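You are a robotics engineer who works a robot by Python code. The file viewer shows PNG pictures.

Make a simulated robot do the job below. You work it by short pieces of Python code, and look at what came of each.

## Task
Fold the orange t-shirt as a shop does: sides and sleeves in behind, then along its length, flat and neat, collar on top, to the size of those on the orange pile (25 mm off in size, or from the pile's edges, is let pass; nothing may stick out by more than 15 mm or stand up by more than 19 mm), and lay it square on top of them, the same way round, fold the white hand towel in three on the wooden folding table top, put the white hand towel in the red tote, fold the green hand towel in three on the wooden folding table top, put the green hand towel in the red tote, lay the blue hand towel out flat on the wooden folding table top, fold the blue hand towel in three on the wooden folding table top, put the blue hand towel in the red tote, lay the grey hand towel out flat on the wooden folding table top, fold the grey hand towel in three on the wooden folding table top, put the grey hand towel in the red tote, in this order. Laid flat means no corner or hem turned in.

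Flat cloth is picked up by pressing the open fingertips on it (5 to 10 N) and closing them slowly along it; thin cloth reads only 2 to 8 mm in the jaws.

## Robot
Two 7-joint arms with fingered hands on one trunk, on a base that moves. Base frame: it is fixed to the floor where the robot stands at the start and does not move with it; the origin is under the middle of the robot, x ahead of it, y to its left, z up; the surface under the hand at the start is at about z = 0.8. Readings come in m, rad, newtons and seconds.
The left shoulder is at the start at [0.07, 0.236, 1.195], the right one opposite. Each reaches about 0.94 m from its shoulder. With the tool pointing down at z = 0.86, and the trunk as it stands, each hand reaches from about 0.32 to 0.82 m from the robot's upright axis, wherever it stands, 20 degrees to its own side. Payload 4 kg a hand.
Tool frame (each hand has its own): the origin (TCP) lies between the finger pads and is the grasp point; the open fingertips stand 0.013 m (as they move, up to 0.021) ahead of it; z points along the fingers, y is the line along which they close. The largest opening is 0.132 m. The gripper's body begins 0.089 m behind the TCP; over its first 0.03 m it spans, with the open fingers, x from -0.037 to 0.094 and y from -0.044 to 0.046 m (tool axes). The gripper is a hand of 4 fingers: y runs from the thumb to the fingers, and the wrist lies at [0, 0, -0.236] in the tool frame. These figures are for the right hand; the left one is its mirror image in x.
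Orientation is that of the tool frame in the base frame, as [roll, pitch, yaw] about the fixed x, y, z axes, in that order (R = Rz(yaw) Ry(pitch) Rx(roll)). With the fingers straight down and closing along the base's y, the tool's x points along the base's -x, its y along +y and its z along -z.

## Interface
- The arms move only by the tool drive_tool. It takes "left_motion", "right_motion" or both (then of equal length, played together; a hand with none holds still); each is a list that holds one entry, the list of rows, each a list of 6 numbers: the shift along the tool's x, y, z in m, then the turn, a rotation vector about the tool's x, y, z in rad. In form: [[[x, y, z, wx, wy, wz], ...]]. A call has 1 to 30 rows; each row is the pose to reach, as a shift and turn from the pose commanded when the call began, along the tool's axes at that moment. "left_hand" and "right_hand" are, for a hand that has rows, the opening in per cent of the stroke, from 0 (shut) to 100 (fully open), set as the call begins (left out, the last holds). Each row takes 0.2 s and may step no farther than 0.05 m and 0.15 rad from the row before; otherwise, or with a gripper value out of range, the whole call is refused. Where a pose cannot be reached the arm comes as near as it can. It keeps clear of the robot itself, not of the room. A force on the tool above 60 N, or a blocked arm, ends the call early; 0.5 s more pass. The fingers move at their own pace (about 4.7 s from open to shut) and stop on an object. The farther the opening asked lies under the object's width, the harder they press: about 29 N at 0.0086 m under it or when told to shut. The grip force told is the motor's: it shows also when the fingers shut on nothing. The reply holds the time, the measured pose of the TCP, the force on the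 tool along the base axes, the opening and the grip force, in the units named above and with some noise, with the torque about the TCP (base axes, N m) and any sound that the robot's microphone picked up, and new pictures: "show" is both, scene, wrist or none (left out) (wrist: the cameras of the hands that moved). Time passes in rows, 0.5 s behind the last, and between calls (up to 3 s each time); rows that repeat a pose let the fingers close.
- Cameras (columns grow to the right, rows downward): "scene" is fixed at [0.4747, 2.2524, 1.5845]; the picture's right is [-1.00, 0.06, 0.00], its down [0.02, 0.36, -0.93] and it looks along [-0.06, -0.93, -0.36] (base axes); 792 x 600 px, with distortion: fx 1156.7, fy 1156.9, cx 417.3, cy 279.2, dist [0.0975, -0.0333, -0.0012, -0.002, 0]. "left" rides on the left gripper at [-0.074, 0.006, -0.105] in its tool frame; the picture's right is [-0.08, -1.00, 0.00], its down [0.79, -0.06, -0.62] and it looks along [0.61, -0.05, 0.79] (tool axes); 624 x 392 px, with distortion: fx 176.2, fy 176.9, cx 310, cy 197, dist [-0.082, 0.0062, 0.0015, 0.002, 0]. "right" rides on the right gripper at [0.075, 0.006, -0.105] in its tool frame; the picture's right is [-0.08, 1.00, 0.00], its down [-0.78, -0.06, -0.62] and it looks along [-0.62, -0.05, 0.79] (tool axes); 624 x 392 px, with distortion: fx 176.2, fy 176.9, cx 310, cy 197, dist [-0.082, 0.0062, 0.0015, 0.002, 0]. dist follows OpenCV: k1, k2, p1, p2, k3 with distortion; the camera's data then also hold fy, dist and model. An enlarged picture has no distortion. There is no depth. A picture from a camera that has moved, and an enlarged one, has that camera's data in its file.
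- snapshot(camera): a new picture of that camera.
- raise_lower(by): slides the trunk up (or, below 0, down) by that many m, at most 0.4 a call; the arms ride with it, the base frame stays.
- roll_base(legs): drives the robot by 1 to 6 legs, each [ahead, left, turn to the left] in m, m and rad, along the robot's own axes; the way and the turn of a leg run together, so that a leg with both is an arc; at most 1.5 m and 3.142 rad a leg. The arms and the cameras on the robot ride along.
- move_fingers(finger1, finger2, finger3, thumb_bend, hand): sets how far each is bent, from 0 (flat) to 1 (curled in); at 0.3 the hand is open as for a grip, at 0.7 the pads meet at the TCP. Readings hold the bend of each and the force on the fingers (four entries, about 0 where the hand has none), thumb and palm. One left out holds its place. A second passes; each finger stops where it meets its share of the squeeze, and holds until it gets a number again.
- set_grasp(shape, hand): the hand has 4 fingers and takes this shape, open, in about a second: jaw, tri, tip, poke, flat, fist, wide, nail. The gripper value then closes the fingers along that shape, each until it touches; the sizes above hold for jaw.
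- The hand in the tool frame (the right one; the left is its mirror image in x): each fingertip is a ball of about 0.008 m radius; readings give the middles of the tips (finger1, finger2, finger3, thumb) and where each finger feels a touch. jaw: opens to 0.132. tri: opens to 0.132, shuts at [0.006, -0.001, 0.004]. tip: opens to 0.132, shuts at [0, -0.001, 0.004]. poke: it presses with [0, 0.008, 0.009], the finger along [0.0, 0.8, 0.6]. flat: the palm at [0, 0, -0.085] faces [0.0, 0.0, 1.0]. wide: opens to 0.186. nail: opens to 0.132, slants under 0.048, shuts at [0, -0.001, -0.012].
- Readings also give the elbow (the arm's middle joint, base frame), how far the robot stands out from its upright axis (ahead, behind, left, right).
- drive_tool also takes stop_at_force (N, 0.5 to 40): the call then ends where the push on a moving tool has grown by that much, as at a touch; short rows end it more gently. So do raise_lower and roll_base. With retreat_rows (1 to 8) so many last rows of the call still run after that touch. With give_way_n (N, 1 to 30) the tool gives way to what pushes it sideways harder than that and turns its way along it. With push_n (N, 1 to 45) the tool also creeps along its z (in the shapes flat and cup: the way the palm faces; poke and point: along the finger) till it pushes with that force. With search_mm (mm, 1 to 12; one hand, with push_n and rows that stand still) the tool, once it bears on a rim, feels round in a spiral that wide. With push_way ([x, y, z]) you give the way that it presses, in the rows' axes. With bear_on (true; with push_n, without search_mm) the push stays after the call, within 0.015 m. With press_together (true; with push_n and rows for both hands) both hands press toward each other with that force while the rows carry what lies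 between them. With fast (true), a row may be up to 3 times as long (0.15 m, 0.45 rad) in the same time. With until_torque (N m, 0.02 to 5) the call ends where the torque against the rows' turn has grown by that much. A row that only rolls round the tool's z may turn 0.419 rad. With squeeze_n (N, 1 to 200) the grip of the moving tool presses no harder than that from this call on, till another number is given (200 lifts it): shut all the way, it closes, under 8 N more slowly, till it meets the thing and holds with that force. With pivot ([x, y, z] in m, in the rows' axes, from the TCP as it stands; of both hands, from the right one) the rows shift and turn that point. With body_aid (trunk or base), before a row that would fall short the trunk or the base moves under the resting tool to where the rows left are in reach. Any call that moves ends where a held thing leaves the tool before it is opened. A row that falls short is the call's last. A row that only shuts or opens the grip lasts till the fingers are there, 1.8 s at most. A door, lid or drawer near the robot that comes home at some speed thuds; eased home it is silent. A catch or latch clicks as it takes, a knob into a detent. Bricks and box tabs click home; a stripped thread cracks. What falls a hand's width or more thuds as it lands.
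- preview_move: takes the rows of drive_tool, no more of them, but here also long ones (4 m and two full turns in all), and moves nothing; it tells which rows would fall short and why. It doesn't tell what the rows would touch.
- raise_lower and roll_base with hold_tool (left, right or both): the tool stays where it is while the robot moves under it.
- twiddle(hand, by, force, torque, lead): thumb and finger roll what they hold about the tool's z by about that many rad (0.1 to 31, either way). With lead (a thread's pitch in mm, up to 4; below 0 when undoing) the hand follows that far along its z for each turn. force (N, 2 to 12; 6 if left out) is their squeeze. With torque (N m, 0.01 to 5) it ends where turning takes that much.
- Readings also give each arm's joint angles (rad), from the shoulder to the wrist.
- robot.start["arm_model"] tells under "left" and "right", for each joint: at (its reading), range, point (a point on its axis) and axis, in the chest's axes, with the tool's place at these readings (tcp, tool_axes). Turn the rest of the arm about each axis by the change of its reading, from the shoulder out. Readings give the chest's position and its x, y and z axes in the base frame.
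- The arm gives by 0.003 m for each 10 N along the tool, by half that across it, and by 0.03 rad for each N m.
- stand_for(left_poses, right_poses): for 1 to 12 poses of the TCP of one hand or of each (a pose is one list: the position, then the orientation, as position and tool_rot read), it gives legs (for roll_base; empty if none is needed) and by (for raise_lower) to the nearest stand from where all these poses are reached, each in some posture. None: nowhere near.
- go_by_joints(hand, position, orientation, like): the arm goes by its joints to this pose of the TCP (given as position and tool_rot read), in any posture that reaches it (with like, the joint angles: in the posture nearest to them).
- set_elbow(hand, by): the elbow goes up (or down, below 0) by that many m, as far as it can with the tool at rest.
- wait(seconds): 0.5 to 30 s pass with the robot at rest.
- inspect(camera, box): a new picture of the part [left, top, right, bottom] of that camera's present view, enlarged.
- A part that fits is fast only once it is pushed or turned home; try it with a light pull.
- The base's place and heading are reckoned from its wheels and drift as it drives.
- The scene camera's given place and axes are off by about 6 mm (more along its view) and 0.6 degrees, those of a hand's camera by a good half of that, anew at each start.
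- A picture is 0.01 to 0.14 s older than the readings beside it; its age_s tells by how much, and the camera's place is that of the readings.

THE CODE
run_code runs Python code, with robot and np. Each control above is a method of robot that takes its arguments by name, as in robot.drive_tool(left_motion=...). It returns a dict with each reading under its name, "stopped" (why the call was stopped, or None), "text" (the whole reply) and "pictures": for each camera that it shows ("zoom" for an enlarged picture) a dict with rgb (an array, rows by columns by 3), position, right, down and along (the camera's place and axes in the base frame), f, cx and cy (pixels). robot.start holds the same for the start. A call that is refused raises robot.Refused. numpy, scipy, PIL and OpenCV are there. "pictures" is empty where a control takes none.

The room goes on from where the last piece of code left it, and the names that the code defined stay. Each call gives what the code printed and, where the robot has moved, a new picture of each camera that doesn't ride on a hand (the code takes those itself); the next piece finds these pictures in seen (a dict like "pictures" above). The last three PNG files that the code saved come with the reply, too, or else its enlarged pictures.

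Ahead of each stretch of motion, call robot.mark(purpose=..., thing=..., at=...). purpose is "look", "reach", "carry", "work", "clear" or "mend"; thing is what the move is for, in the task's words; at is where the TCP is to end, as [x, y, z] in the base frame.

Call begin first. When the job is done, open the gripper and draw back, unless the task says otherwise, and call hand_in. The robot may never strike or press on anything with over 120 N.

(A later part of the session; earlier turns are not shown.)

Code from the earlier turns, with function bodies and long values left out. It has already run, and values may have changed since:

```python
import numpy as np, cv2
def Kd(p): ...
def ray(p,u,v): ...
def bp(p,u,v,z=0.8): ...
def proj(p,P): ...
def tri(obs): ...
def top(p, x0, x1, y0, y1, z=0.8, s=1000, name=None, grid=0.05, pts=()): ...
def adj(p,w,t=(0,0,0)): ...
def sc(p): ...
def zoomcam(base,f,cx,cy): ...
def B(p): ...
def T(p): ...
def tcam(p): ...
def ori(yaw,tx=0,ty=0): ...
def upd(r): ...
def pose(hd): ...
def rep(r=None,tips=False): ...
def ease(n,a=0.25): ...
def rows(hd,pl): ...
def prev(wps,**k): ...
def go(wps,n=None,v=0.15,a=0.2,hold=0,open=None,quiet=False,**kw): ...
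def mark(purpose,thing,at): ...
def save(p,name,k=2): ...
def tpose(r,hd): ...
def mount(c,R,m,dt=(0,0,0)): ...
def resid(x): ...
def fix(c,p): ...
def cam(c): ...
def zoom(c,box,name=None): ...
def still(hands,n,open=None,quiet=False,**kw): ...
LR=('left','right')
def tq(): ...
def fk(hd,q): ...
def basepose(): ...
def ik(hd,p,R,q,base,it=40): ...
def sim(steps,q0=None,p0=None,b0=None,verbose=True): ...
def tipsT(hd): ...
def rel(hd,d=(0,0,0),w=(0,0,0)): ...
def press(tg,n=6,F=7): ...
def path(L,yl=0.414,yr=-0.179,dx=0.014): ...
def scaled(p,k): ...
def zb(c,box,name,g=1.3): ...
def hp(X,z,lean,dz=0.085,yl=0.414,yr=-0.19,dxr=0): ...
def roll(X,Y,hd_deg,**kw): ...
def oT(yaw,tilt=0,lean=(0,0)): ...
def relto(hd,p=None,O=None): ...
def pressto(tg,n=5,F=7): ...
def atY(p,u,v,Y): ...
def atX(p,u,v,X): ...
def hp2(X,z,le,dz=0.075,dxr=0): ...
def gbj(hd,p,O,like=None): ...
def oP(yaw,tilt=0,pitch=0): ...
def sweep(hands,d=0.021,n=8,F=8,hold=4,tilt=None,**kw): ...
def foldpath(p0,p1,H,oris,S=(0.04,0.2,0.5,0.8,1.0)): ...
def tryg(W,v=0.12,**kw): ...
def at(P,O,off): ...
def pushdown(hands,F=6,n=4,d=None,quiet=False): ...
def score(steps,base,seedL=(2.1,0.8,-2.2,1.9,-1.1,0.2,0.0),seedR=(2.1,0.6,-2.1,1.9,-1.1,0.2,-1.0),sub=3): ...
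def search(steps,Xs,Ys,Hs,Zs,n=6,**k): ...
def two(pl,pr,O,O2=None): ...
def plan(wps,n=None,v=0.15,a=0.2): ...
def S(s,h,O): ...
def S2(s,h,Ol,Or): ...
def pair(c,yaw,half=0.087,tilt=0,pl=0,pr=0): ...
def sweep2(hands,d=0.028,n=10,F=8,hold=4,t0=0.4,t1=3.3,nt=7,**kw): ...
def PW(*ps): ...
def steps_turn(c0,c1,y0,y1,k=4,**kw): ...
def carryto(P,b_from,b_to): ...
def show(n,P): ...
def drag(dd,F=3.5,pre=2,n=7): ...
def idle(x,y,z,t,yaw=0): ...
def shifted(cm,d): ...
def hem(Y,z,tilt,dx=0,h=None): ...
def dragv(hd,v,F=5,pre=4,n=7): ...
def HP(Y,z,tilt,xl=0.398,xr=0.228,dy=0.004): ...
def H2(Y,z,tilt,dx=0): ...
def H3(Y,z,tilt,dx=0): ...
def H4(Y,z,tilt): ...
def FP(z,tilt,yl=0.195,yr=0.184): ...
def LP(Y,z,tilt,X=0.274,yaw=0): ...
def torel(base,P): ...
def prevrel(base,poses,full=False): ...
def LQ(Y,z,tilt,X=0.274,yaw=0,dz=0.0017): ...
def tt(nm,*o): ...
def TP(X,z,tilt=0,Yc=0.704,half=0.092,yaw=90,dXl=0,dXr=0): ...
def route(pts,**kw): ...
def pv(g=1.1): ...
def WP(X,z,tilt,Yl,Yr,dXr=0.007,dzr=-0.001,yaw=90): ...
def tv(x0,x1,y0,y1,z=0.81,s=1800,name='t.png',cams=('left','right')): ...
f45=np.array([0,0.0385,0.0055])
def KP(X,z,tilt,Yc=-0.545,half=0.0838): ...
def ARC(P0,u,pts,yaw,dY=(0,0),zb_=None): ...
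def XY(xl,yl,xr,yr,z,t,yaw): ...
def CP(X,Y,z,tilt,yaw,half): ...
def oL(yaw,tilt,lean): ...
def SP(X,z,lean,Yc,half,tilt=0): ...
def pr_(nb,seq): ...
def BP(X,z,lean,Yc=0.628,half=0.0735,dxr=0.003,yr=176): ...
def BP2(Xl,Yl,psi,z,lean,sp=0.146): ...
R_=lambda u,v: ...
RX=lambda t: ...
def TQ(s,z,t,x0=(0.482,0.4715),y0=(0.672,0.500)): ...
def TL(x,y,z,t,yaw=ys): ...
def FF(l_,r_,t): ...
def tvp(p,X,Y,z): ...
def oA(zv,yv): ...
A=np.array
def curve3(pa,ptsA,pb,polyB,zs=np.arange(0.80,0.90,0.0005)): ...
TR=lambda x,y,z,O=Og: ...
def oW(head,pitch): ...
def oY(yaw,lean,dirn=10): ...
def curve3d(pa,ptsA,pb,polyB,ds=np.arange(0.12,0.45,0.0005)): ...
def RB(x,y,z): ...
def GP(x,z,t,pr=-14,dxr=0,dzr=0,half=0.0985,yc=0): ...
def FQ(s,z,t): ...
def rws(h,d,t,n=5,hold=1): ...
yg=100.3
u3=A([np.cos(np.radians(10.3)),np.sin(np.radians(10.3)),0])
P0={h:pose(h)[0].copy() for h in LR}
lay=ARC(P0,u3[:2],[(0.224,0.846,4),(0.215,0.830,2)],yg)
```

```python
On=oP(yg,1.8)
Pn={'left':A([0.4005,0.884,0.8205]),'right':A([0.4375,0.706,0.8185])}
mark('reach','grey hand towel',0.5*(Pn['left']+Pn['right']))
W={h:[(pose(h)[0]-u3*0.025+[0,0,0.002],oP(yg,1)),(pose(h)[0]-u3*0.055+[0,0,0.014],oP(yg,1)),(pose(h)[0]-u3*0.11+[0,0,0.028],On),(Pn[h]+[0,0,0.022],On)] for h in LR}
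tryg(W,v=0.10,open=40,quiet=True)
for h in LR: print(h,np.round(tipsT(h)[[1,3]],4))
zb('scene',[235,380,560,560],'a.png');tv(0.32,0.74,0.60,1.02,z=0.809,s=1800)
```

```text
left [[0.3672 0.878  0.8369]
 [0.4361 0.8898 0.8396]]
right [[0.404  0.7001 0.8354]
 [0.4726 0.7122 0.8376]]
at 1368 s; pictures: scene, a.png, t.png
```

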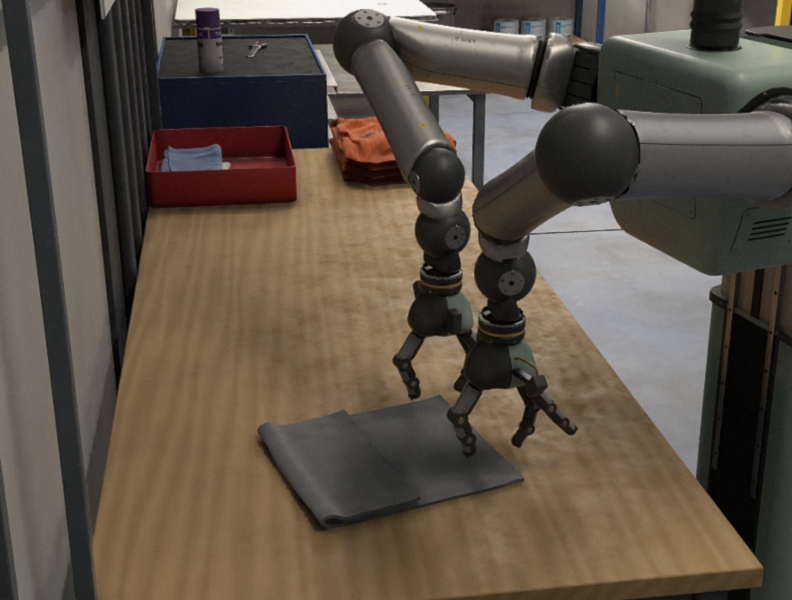

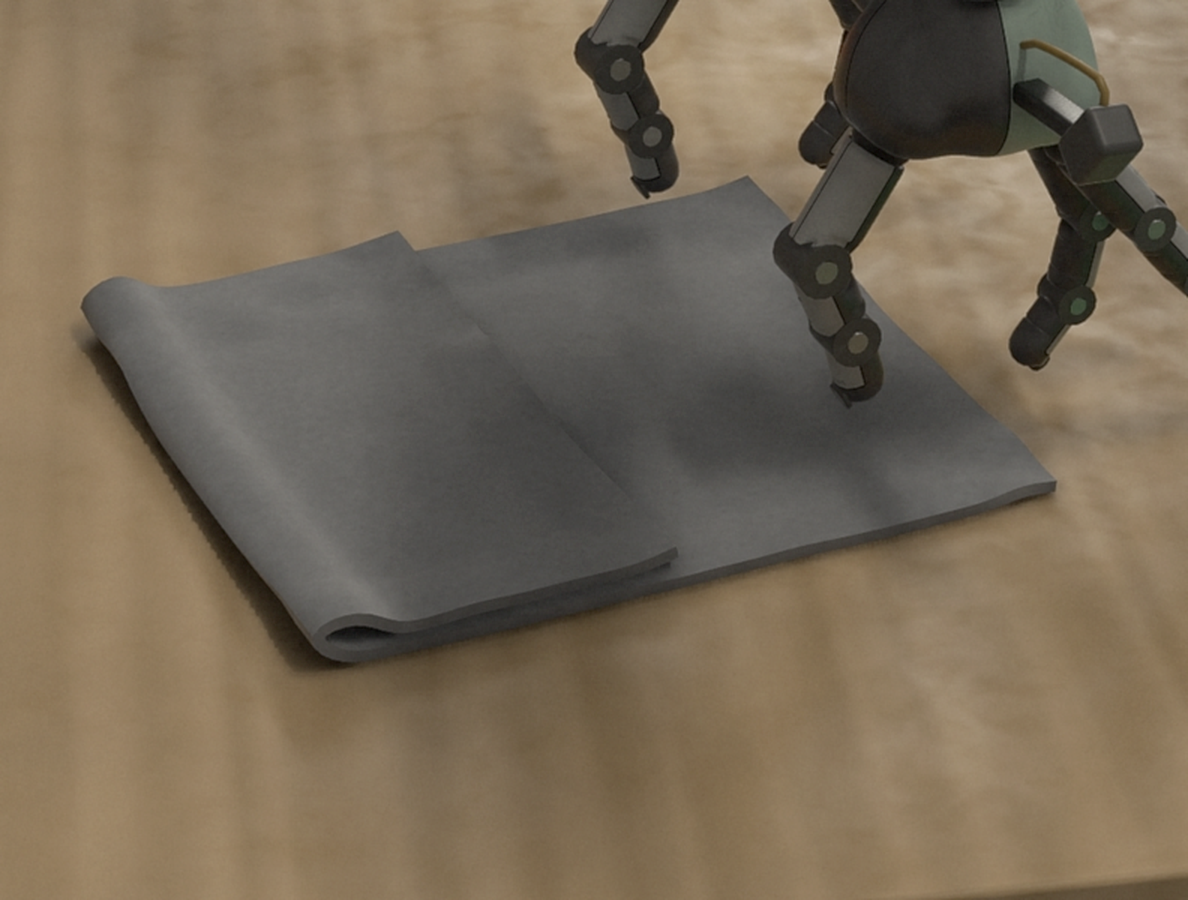

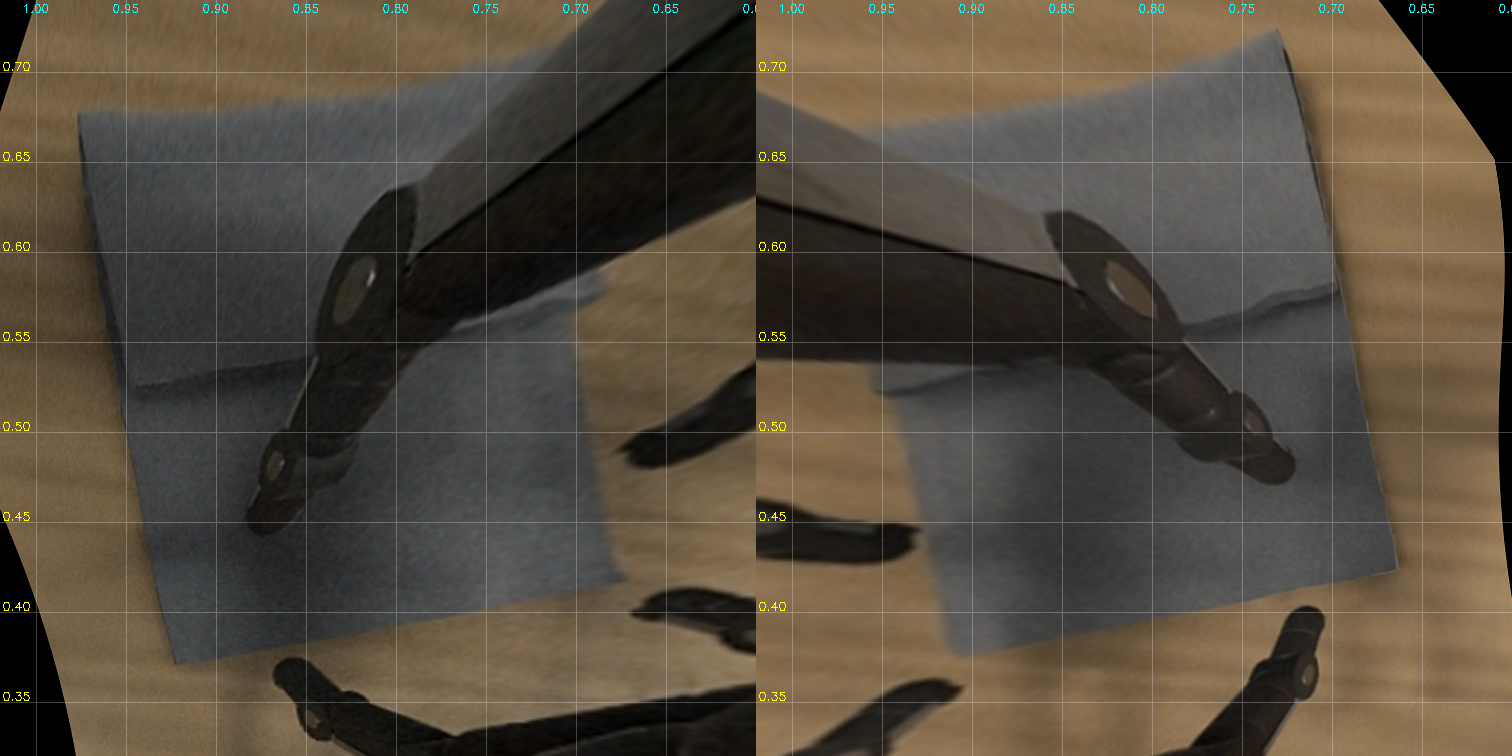

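```python
for h in LR: Pn[h]=Pn[h]-u3*0.001
tryg({h:[(Pn[h],On)] for h in LR},n=3,quiet=True)
pressto({h:(None,On) for h in LR},5,7)
for h in LR: print(h,np.round(tipsT(h)[[1,3]],4))
```

```text
t 1370.5 stopped None base [-0.028, 0.7733, 0.268] chest z 1.237
  left [0.3994 0.8842 0.8167] z [ 0.03  0.   -1.  ] y [-0.98 -0.19 -0.03] F [-0.8 -0.1  4.5] w 0.0524 g 0.2 ff [0.0, 1.3, 0.0, 0.1, 0.1, 0.0] q [ 1.72  0.22 -2.11  2.1  -1.06 -0.15  0.25] elb [0.4  1.13 1.27]
  right [0.437  0.7054 0.8138] z [ 0.03  0.01 -1.  ] y [-0.98 -0.18 -0.04] F [-0.7  0.2  5.7] w 0.0528 g 0.1 ff [0.0, 2.4, 0.1, 0.0, 0.0, 0.1] q [ 1.74  0.49 -2.19  2.2  -1.04 -0.22  0.04] elb [0.49 0.47 1.27]
   left tool torque [ 0.16 -0.02  0.  ] tool F [-0.   0.7 -4.5]
   right tool torque [0.09 0.09 0.03] tool F [-0.3  0.4 -5.7]
left [[0.3663 0.8784 0.8106]
 [0.435  0.8908 0.8135]]
right [[0.4041 0.6993 0.808 ]
 [0.473  0.7123 0.8118]]
at 1370 s; pictures: scene
```

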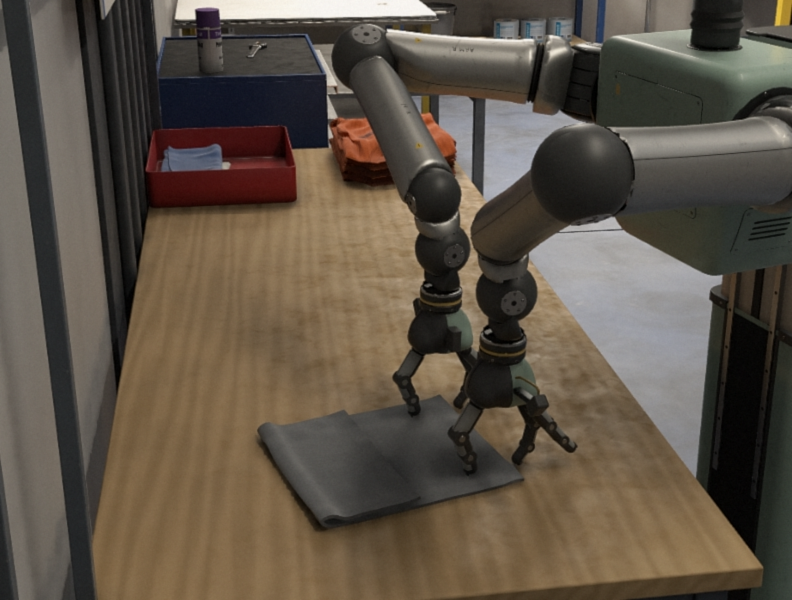

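```python
sweep2(LR,d=0.026,n=10,F=7.5,hold=4,t0=0.4,t1=3.0)
zb('scene',[235,380,560,560],'a.png');pv(1.5)
```

```text
t 1373.8 stopped None base [-0.028, 0.7733, 0.268] chest z 1.2368
  left [0.4255 0.8891 0.8171] z [ 0.08  0.01 -1.  ] y [-0.98 -0.18 -0.08] F [-0.4 -0.6  3.7] w 0.0009 g 28.9 ff [0.1, 0.1, 0.0, 0.0, 0.0, 0.1] q [ 1.73  0.22 -2.12  2.05 -1.06 -0.17  0.2 ] elb [0.4  1.13 1.28]
    tips [[-0.0226, 0.0934, -0.004], [-0.0002, 0.0145, 0.0049], [0.0238, 0.0969, -0.0068], [0.0, -0.0051, 0.0042]] [0.11, 0.67, 0.08, 0.7]
  right [0.4626 0.7107 0.8151] z [ 0.08  0.01 -1.  ] y [-0.98 -0.18 -0.08] F [-2.1  0.3  8. ] w 0.0108 g 0.1 ff [0.0, 3.1, 0.0, 0.0, 0.0, 0.0] q [ 1.75  0.49 -2.19  2.15 -1.04 -0.23 -0.  ] elb [0.48 0.47 1.28]
    tips [[0.0234, 0.1027, -0.0135], [-0.0001, 0.0212, 0.0061], [-0.0236, 0.1004, -0.0095], [0.0004, -0.0099, 0.0041]] [0.01, 0.62, 0.02, 0.7]
at 1374 s; pictures: scene, a.png, lr.png
```

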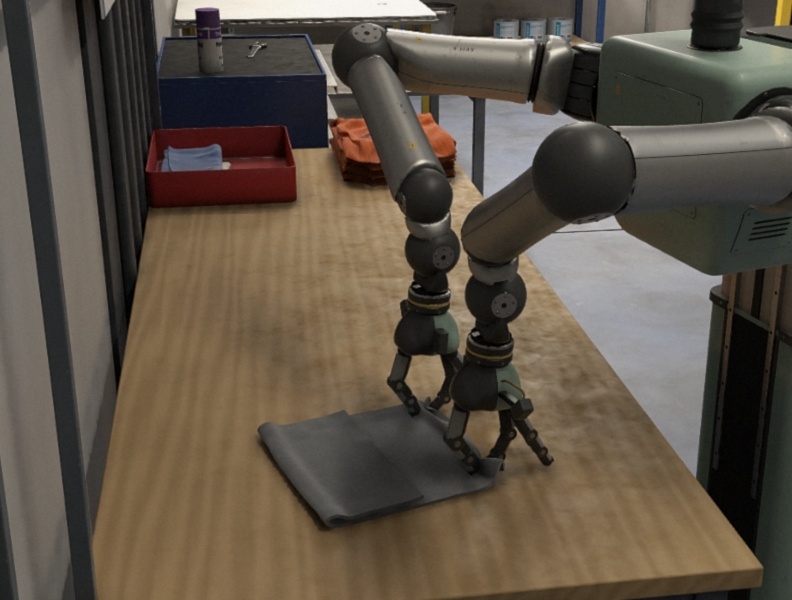

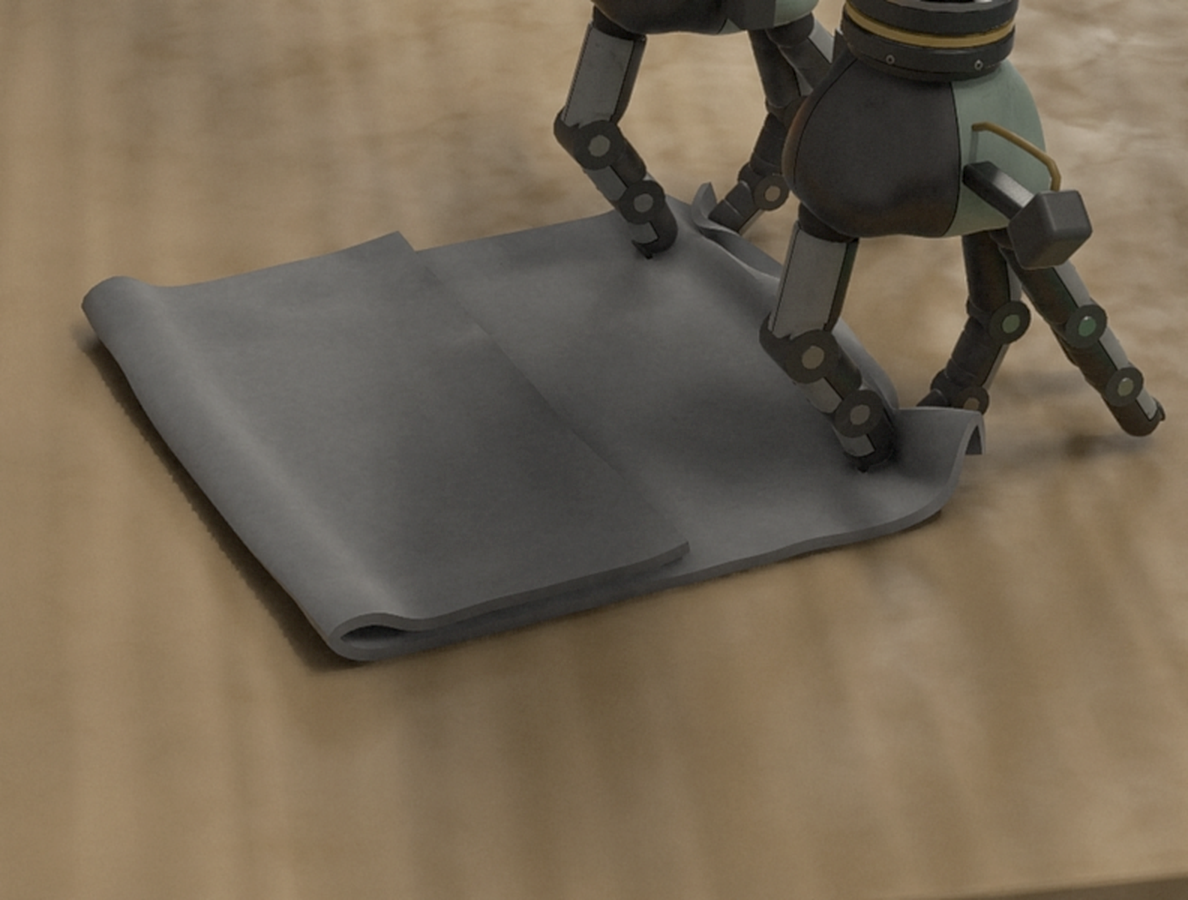

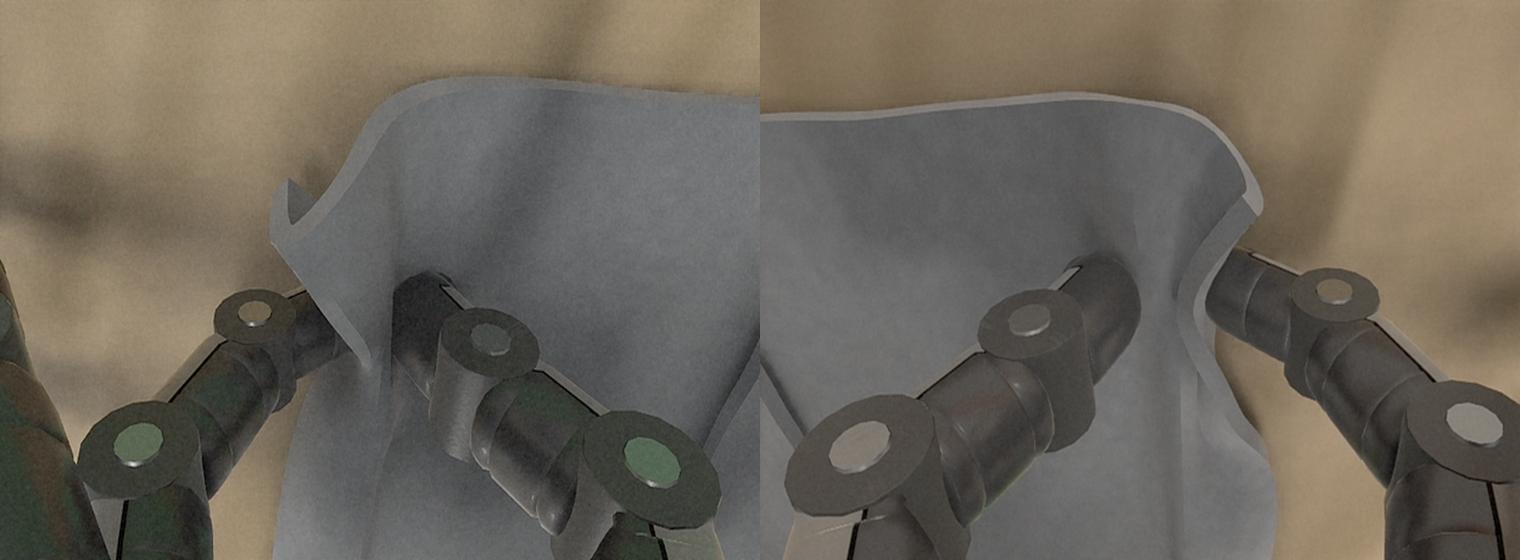

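```python
r=upd(robot.drive_tool(right_motion=[[[0,0,-0.0006,0,0,0]]*5],right_hand=0,push_n=3));rep(tips=True)
zb('scene',[235,380,560,560],'a.png');pv(1.5)
```

```text
t 1375.4 stopped None base [-0.028, 0.7734, 0.268] chest z 1.2369
  left [0.4251 0.889  0.8171] z [ 0.08  0.01 -1.  ] y [-0.98 -0.18 -0.08] F [-0.1 -1.   4.5] w 0.0009 g 28.7 ff [0.0, 0.0, 0.4, 0.0, 0.0, 0.1] q [ 1.73  0.22 -2.12  2.05 -1.06 -0.18  0.21] elb [0.4  1.13 1.28]
    tips [[-0.0235, 0.088, -0.0008], [-0.0002, 0.0145, 0.0049], [0.0234, 0.0824, 0.0019], [0.0, -0.0051, 0.0042]] [0.16, 0.67, 0.22, 0.7]
  right [0.4621 0.7108 0.8155] z [ 0.08  0.01 -1.  ] y [-0.98 -0.18 -0.08] F [-0.2  2.3  2.1] w 0.0048 g 28.8 ff [0.0, 0.0, 0.0, 0.0, 0.0, 0.0] q [ 1.75  0.49 -2.19  2.16 -1.04 -0.23  0.  ] elb [0.48 0.47 1.28]
    tips [[0.0232, 0.0843, -0.0001], [-0.0001, 0.0137, 0.0046], [-0.0237, 0.0849, 0.0014], [-0.0003, -0.0055, 0.002]] [0.19, 0.67, 0.2, 0.71]
at 1375 s; pictures: scene, a.png, lr.png
```

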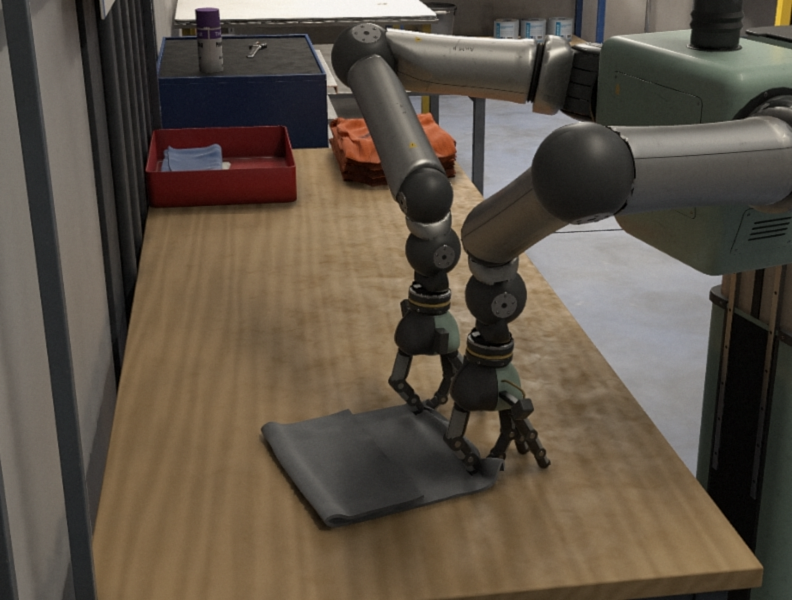

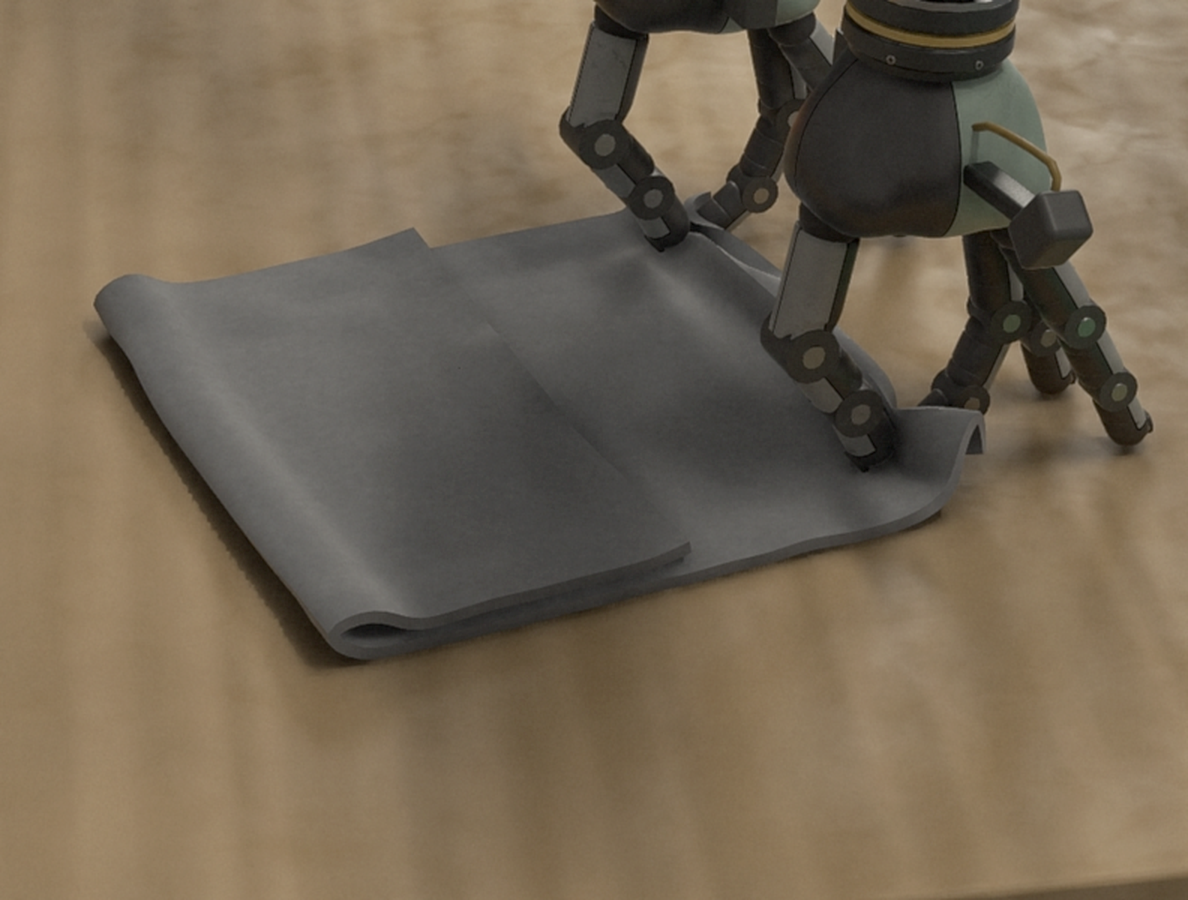

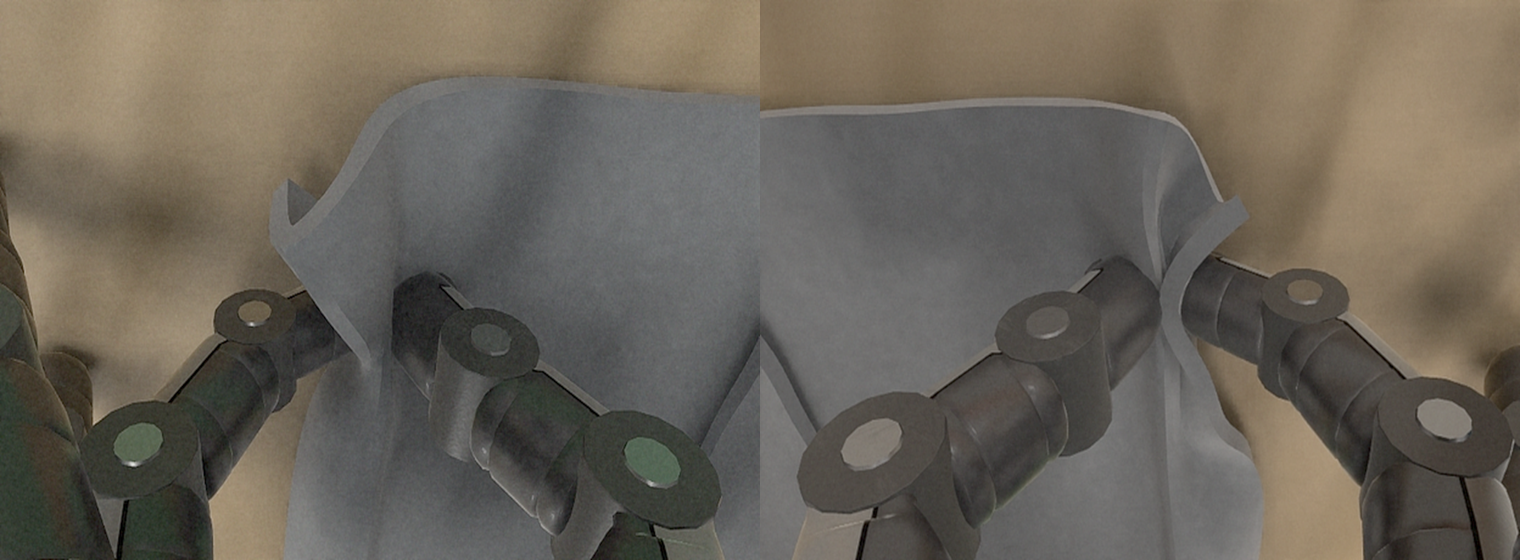

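```python
P0={h:pose(h)[0].copy() for h in LR}
arc=ARC(P0,u3[:2],[(0.010,0.847,4),(0.045,0.890,0),(0.095,0.908,-4),(0.142,0.890,-6),(0.167,0.858,-6)],yg)
mark('work','grey hand towel',0.5*(arc[-1]['left'][0]+arc[-1]['right'][0]))
tryg(PW(*arc),v=0.10)
zb('scene',[235,390,495,550],'a.png');tv(0.42,0.76,0.62,1.02,z=0.816,s=2000)
```

```text
t 1378.6 stopped None base [-0.028, 0.7733, 0.268] chest z 1.2378
  left [0.5896 0.9188 0.857 ] z [-0.1  -0.02 -0.99] y [-0.98 -0.18  0.11] F [-0.8 -2.4  1.6] w 0.0009 g 28.7 ff [0.0, 0.0, 0.0, 0.0, 0.0, 0.1] q [ 1.76  0.1  -2.15  1.31 -1.1   0.42 -0.34] elb [0.41 1.09 1.29]
  right [0.6275 0.74   0.855 ] z [-0.1  -0.02 -0.99] y [-0.98 -0.18  0.11] F [-0.6  2.6  0.4] w 0.0048 g 28.9 ff [0.0, 0.0, 0.1, 0.0, 0.0, 0.0] q [ 1.77  0.3  -2.17  1.4  -1.12  0.37 -0.48] elb [0.49 0.54 1.29]
at 1379 s; pictures: scene, a.png, t.png
```

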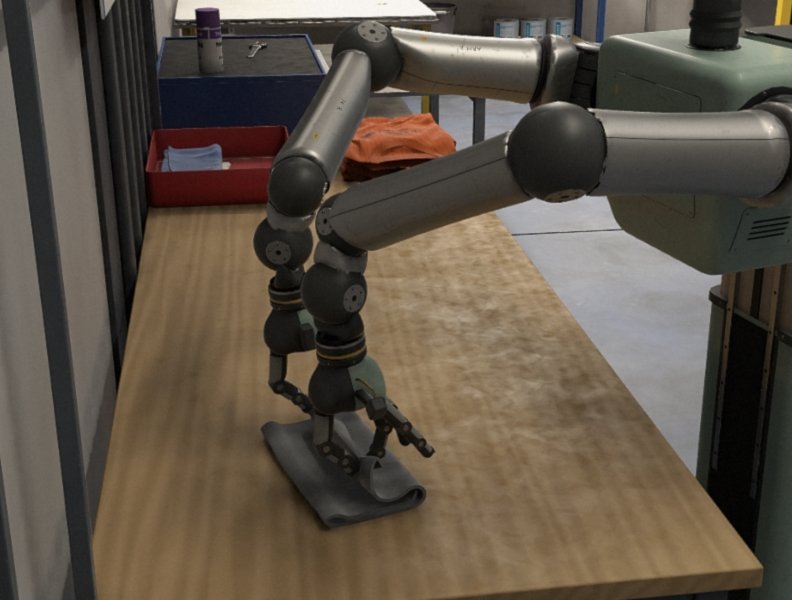

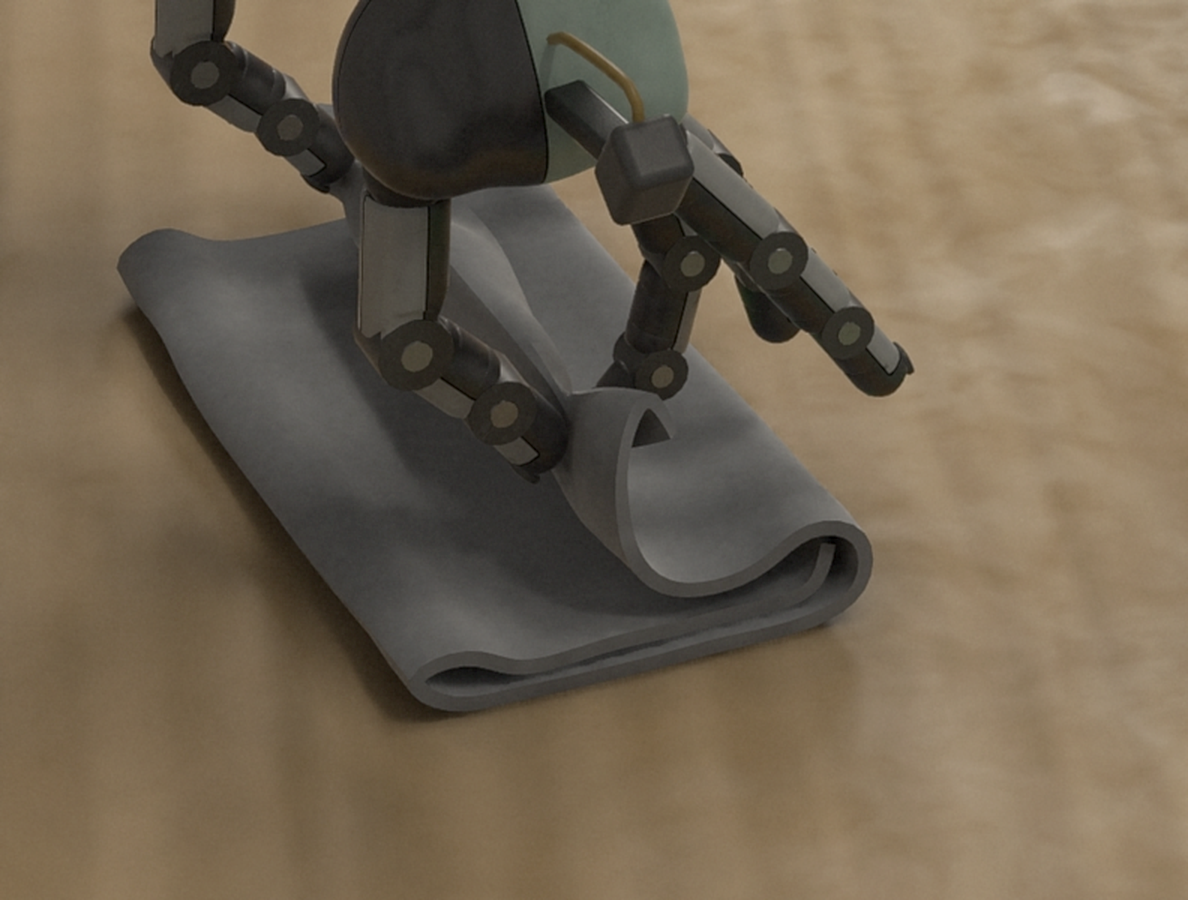

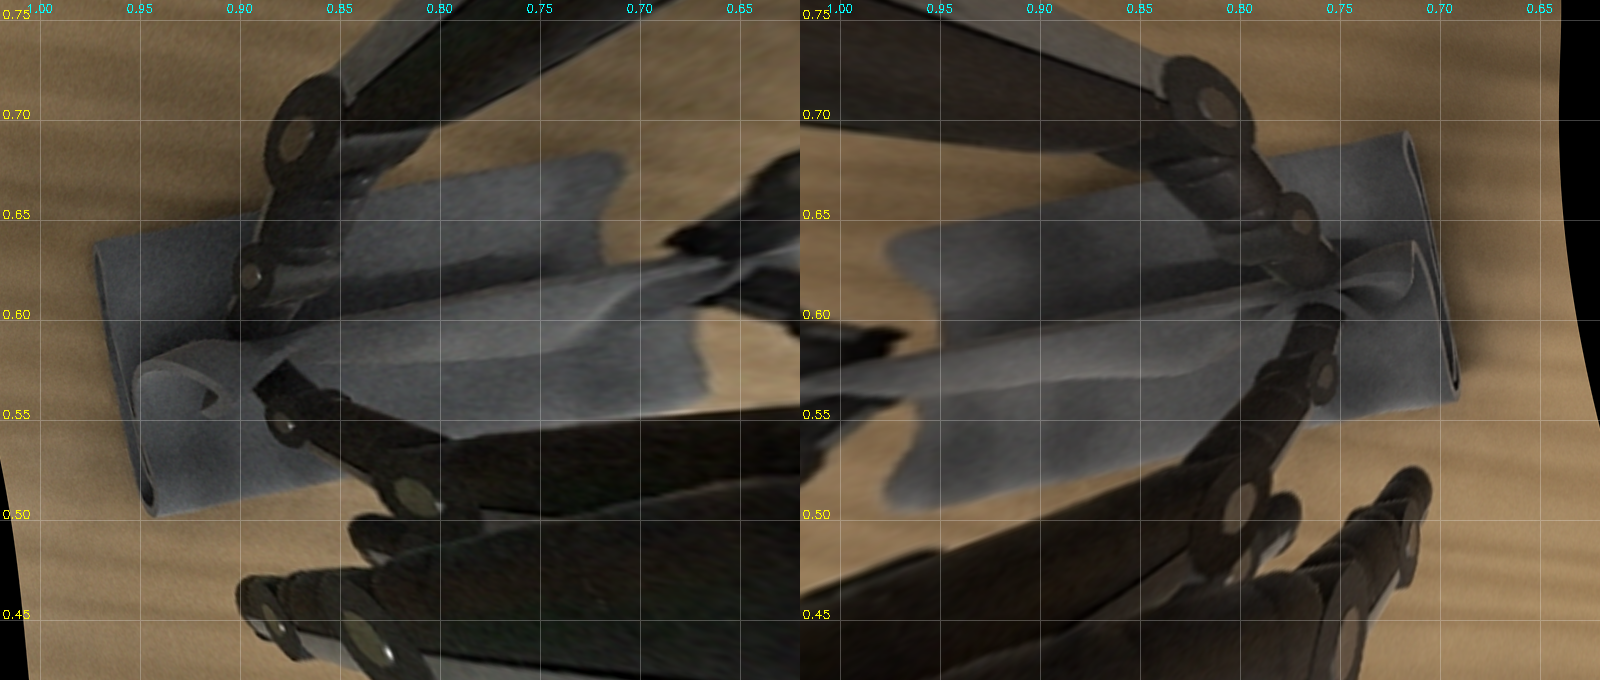

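```python
W={'left':[(A([*(P0['left'][:2]+u3[:2]*0.173),0.835]),oP(yg,-3))],'right':[(A([*(P0['right'][:2]+u3[:2]*0.177),0.8335]),oP(yg,-3))]}
tryg(W,n=3,quiet=True)
still(LR,4,open=45)
zb('scene',[235,390,495,550],'a.png');pv(1.5);tv(0.42,0.76,0.62,1.02,z=0.818,s=2000)
```

```text
t 1381.3 stopped None base [-0.028, 0.7733, 0.268] chest z 1.2382
  left [0.5955 0.9205 0.8349] z [-0.05 -0.01 -1.  ] y [-0.98 -0.18  0.05] F [-1.  -0.4  1.8] w 0.0596 g 0.0 ff [0.0, 0.0, 0.0, 0.0, 0.1, 0.2] q [ 1.73  0.1  -2.16  1.32 -1.06  0.33 -0.32] elb [0.41 1.09 1.28]
  right [0.6359 0.742  0.8343] z [-0.05 -0.01 -1.  ] y [-0.98 -0.18  0.05] F [-0.5  0.8  0.3] w 0.0603 g 0.0 ff [0.0, 0.0, 0.0, 0.0, 0.0, 0.1] q [ 1.75  0.3  -2.19  1.4  -1.05  0.3  -0.46] elb [0.5  0.54 1.28]
at 1381 s; pictures: scene, a.png, lr.png, t.png
```

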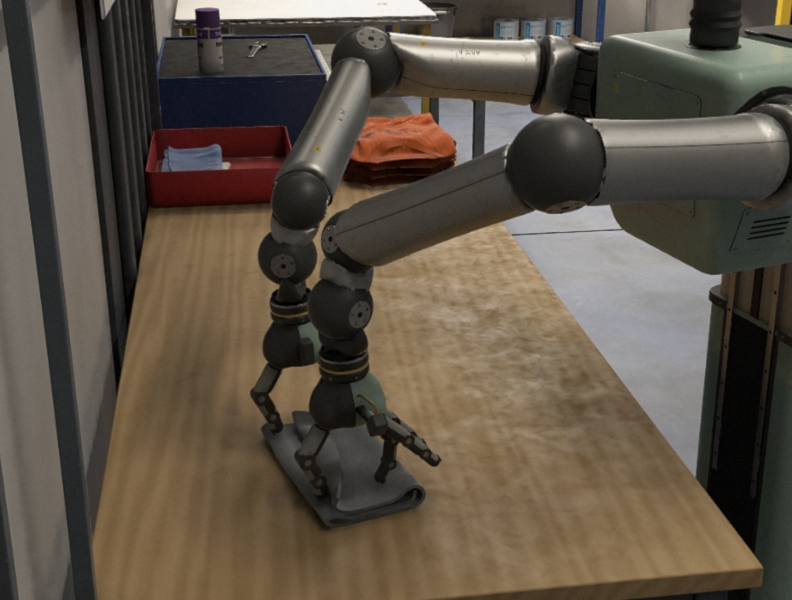

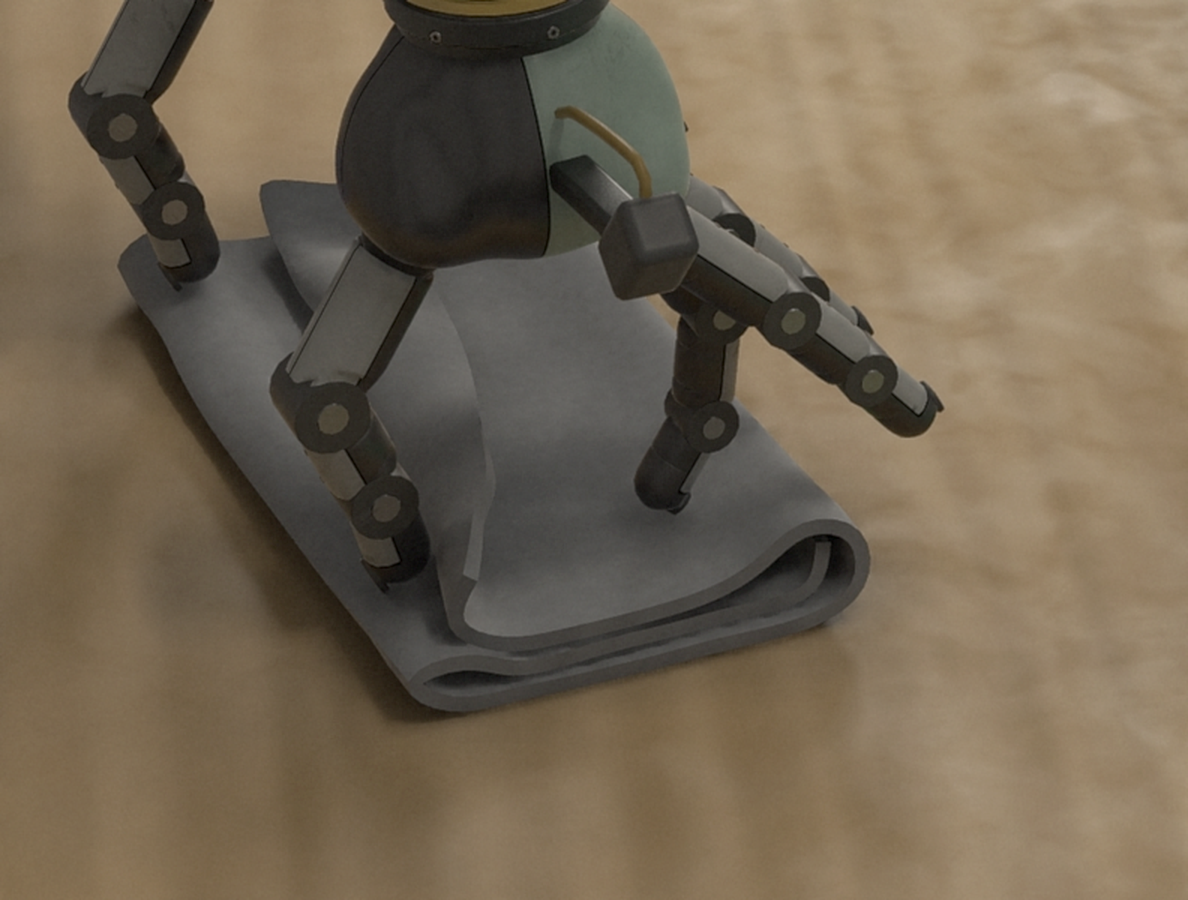

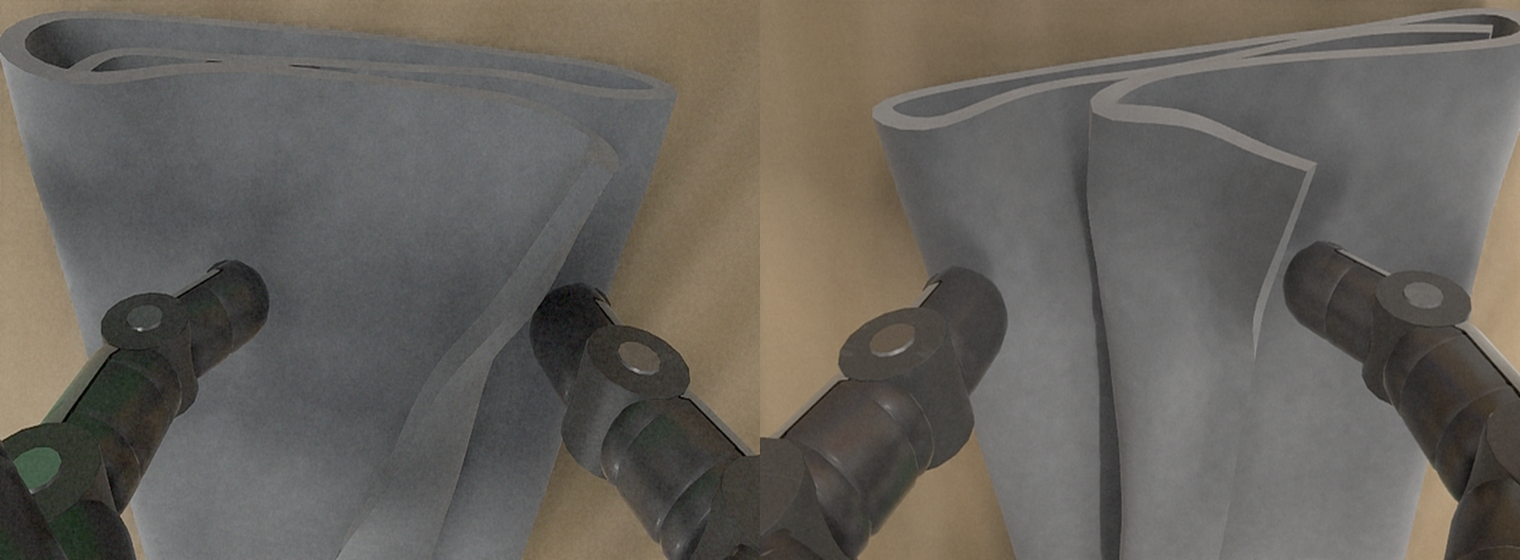

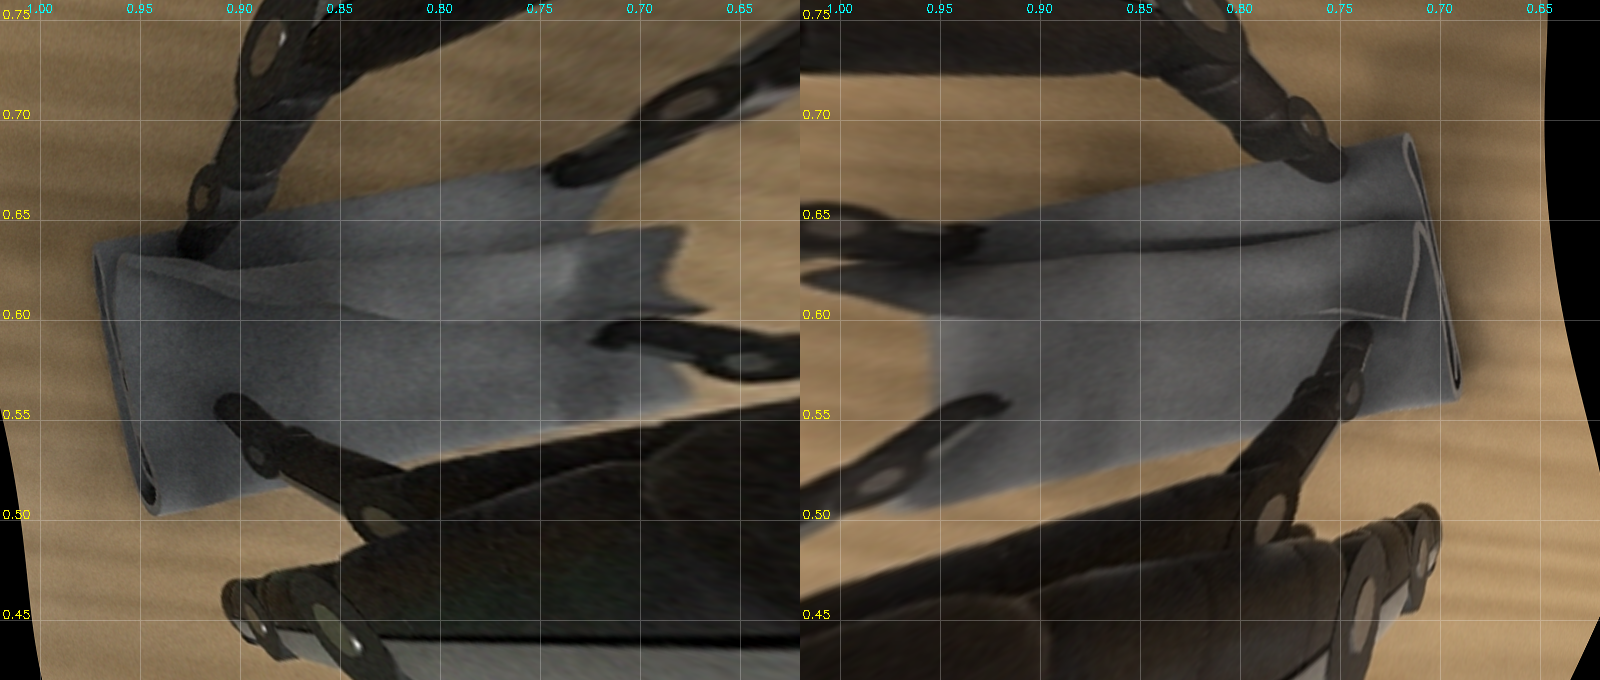

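```python
Ost=oP(yg,1)
fl,fr=tipsT('left')[1].copy(),tipsT('right')[1].copy();print(fl.round(4),fr.round(4))
def FP(f,s,z): return at([f[0]+u3[0]*s,f[1]+u3[1]*s,z],Ost,f45)
W={'left':[FP(fl,0.025,0.8345),FP(fl,0.050,0.8345)],'right':[FP(fr,0.025,0.8325),FP(fr,0.052,0.8325)]}
mark('work','grey hand towel',0.5*(W['left'][-1][0]+W['right'][-1][0]))
tryg(W,v=0.06)
zb('scene',[215,390,475,550],'a.png');pv(1.5);tv(0.42,0.76,0.62,1.02,z=0.818,s=2000)
```

```text
[0.5579 0.9138 0.8315] [0.5979 0.7355 0.8309]
t 1382.9 stopped None base [-0.028, 0.7733, 0.268] chest z 1.2382
  left [0.6453 0.9293 0.8411] z [ 0.02  0.   -1.  ] y [-0.99 -0.17 -0.02] F [-1.3 -0.3  1.5] w 0.0596 g 0.0 ff [0.0, 0.0, 0.0, 0.0, 0.0, 0.1] q [ 1.72  0.05 -2.2   1.15 -1.04  0.36 -0.41] elb [0.41 1.07 1.27]
  right [0.6871 0.7524 0.8382] z [ 0.02  0.01 -1.  ] y [-0.98 -0.18 -0.02] F [-0.3  0.3  0.2] w 0.0601 g 0.1 ff [0.0, 0.0, 0.0, 0.0, 0.0, 0.0] q [ 1.73  0.23 -2.21  1.23 -1.03  0.32 -0.53] elb [0.5  0.56 1.27]
at 1383 s; pictures: scene, a.png, lr.png, t.png
```

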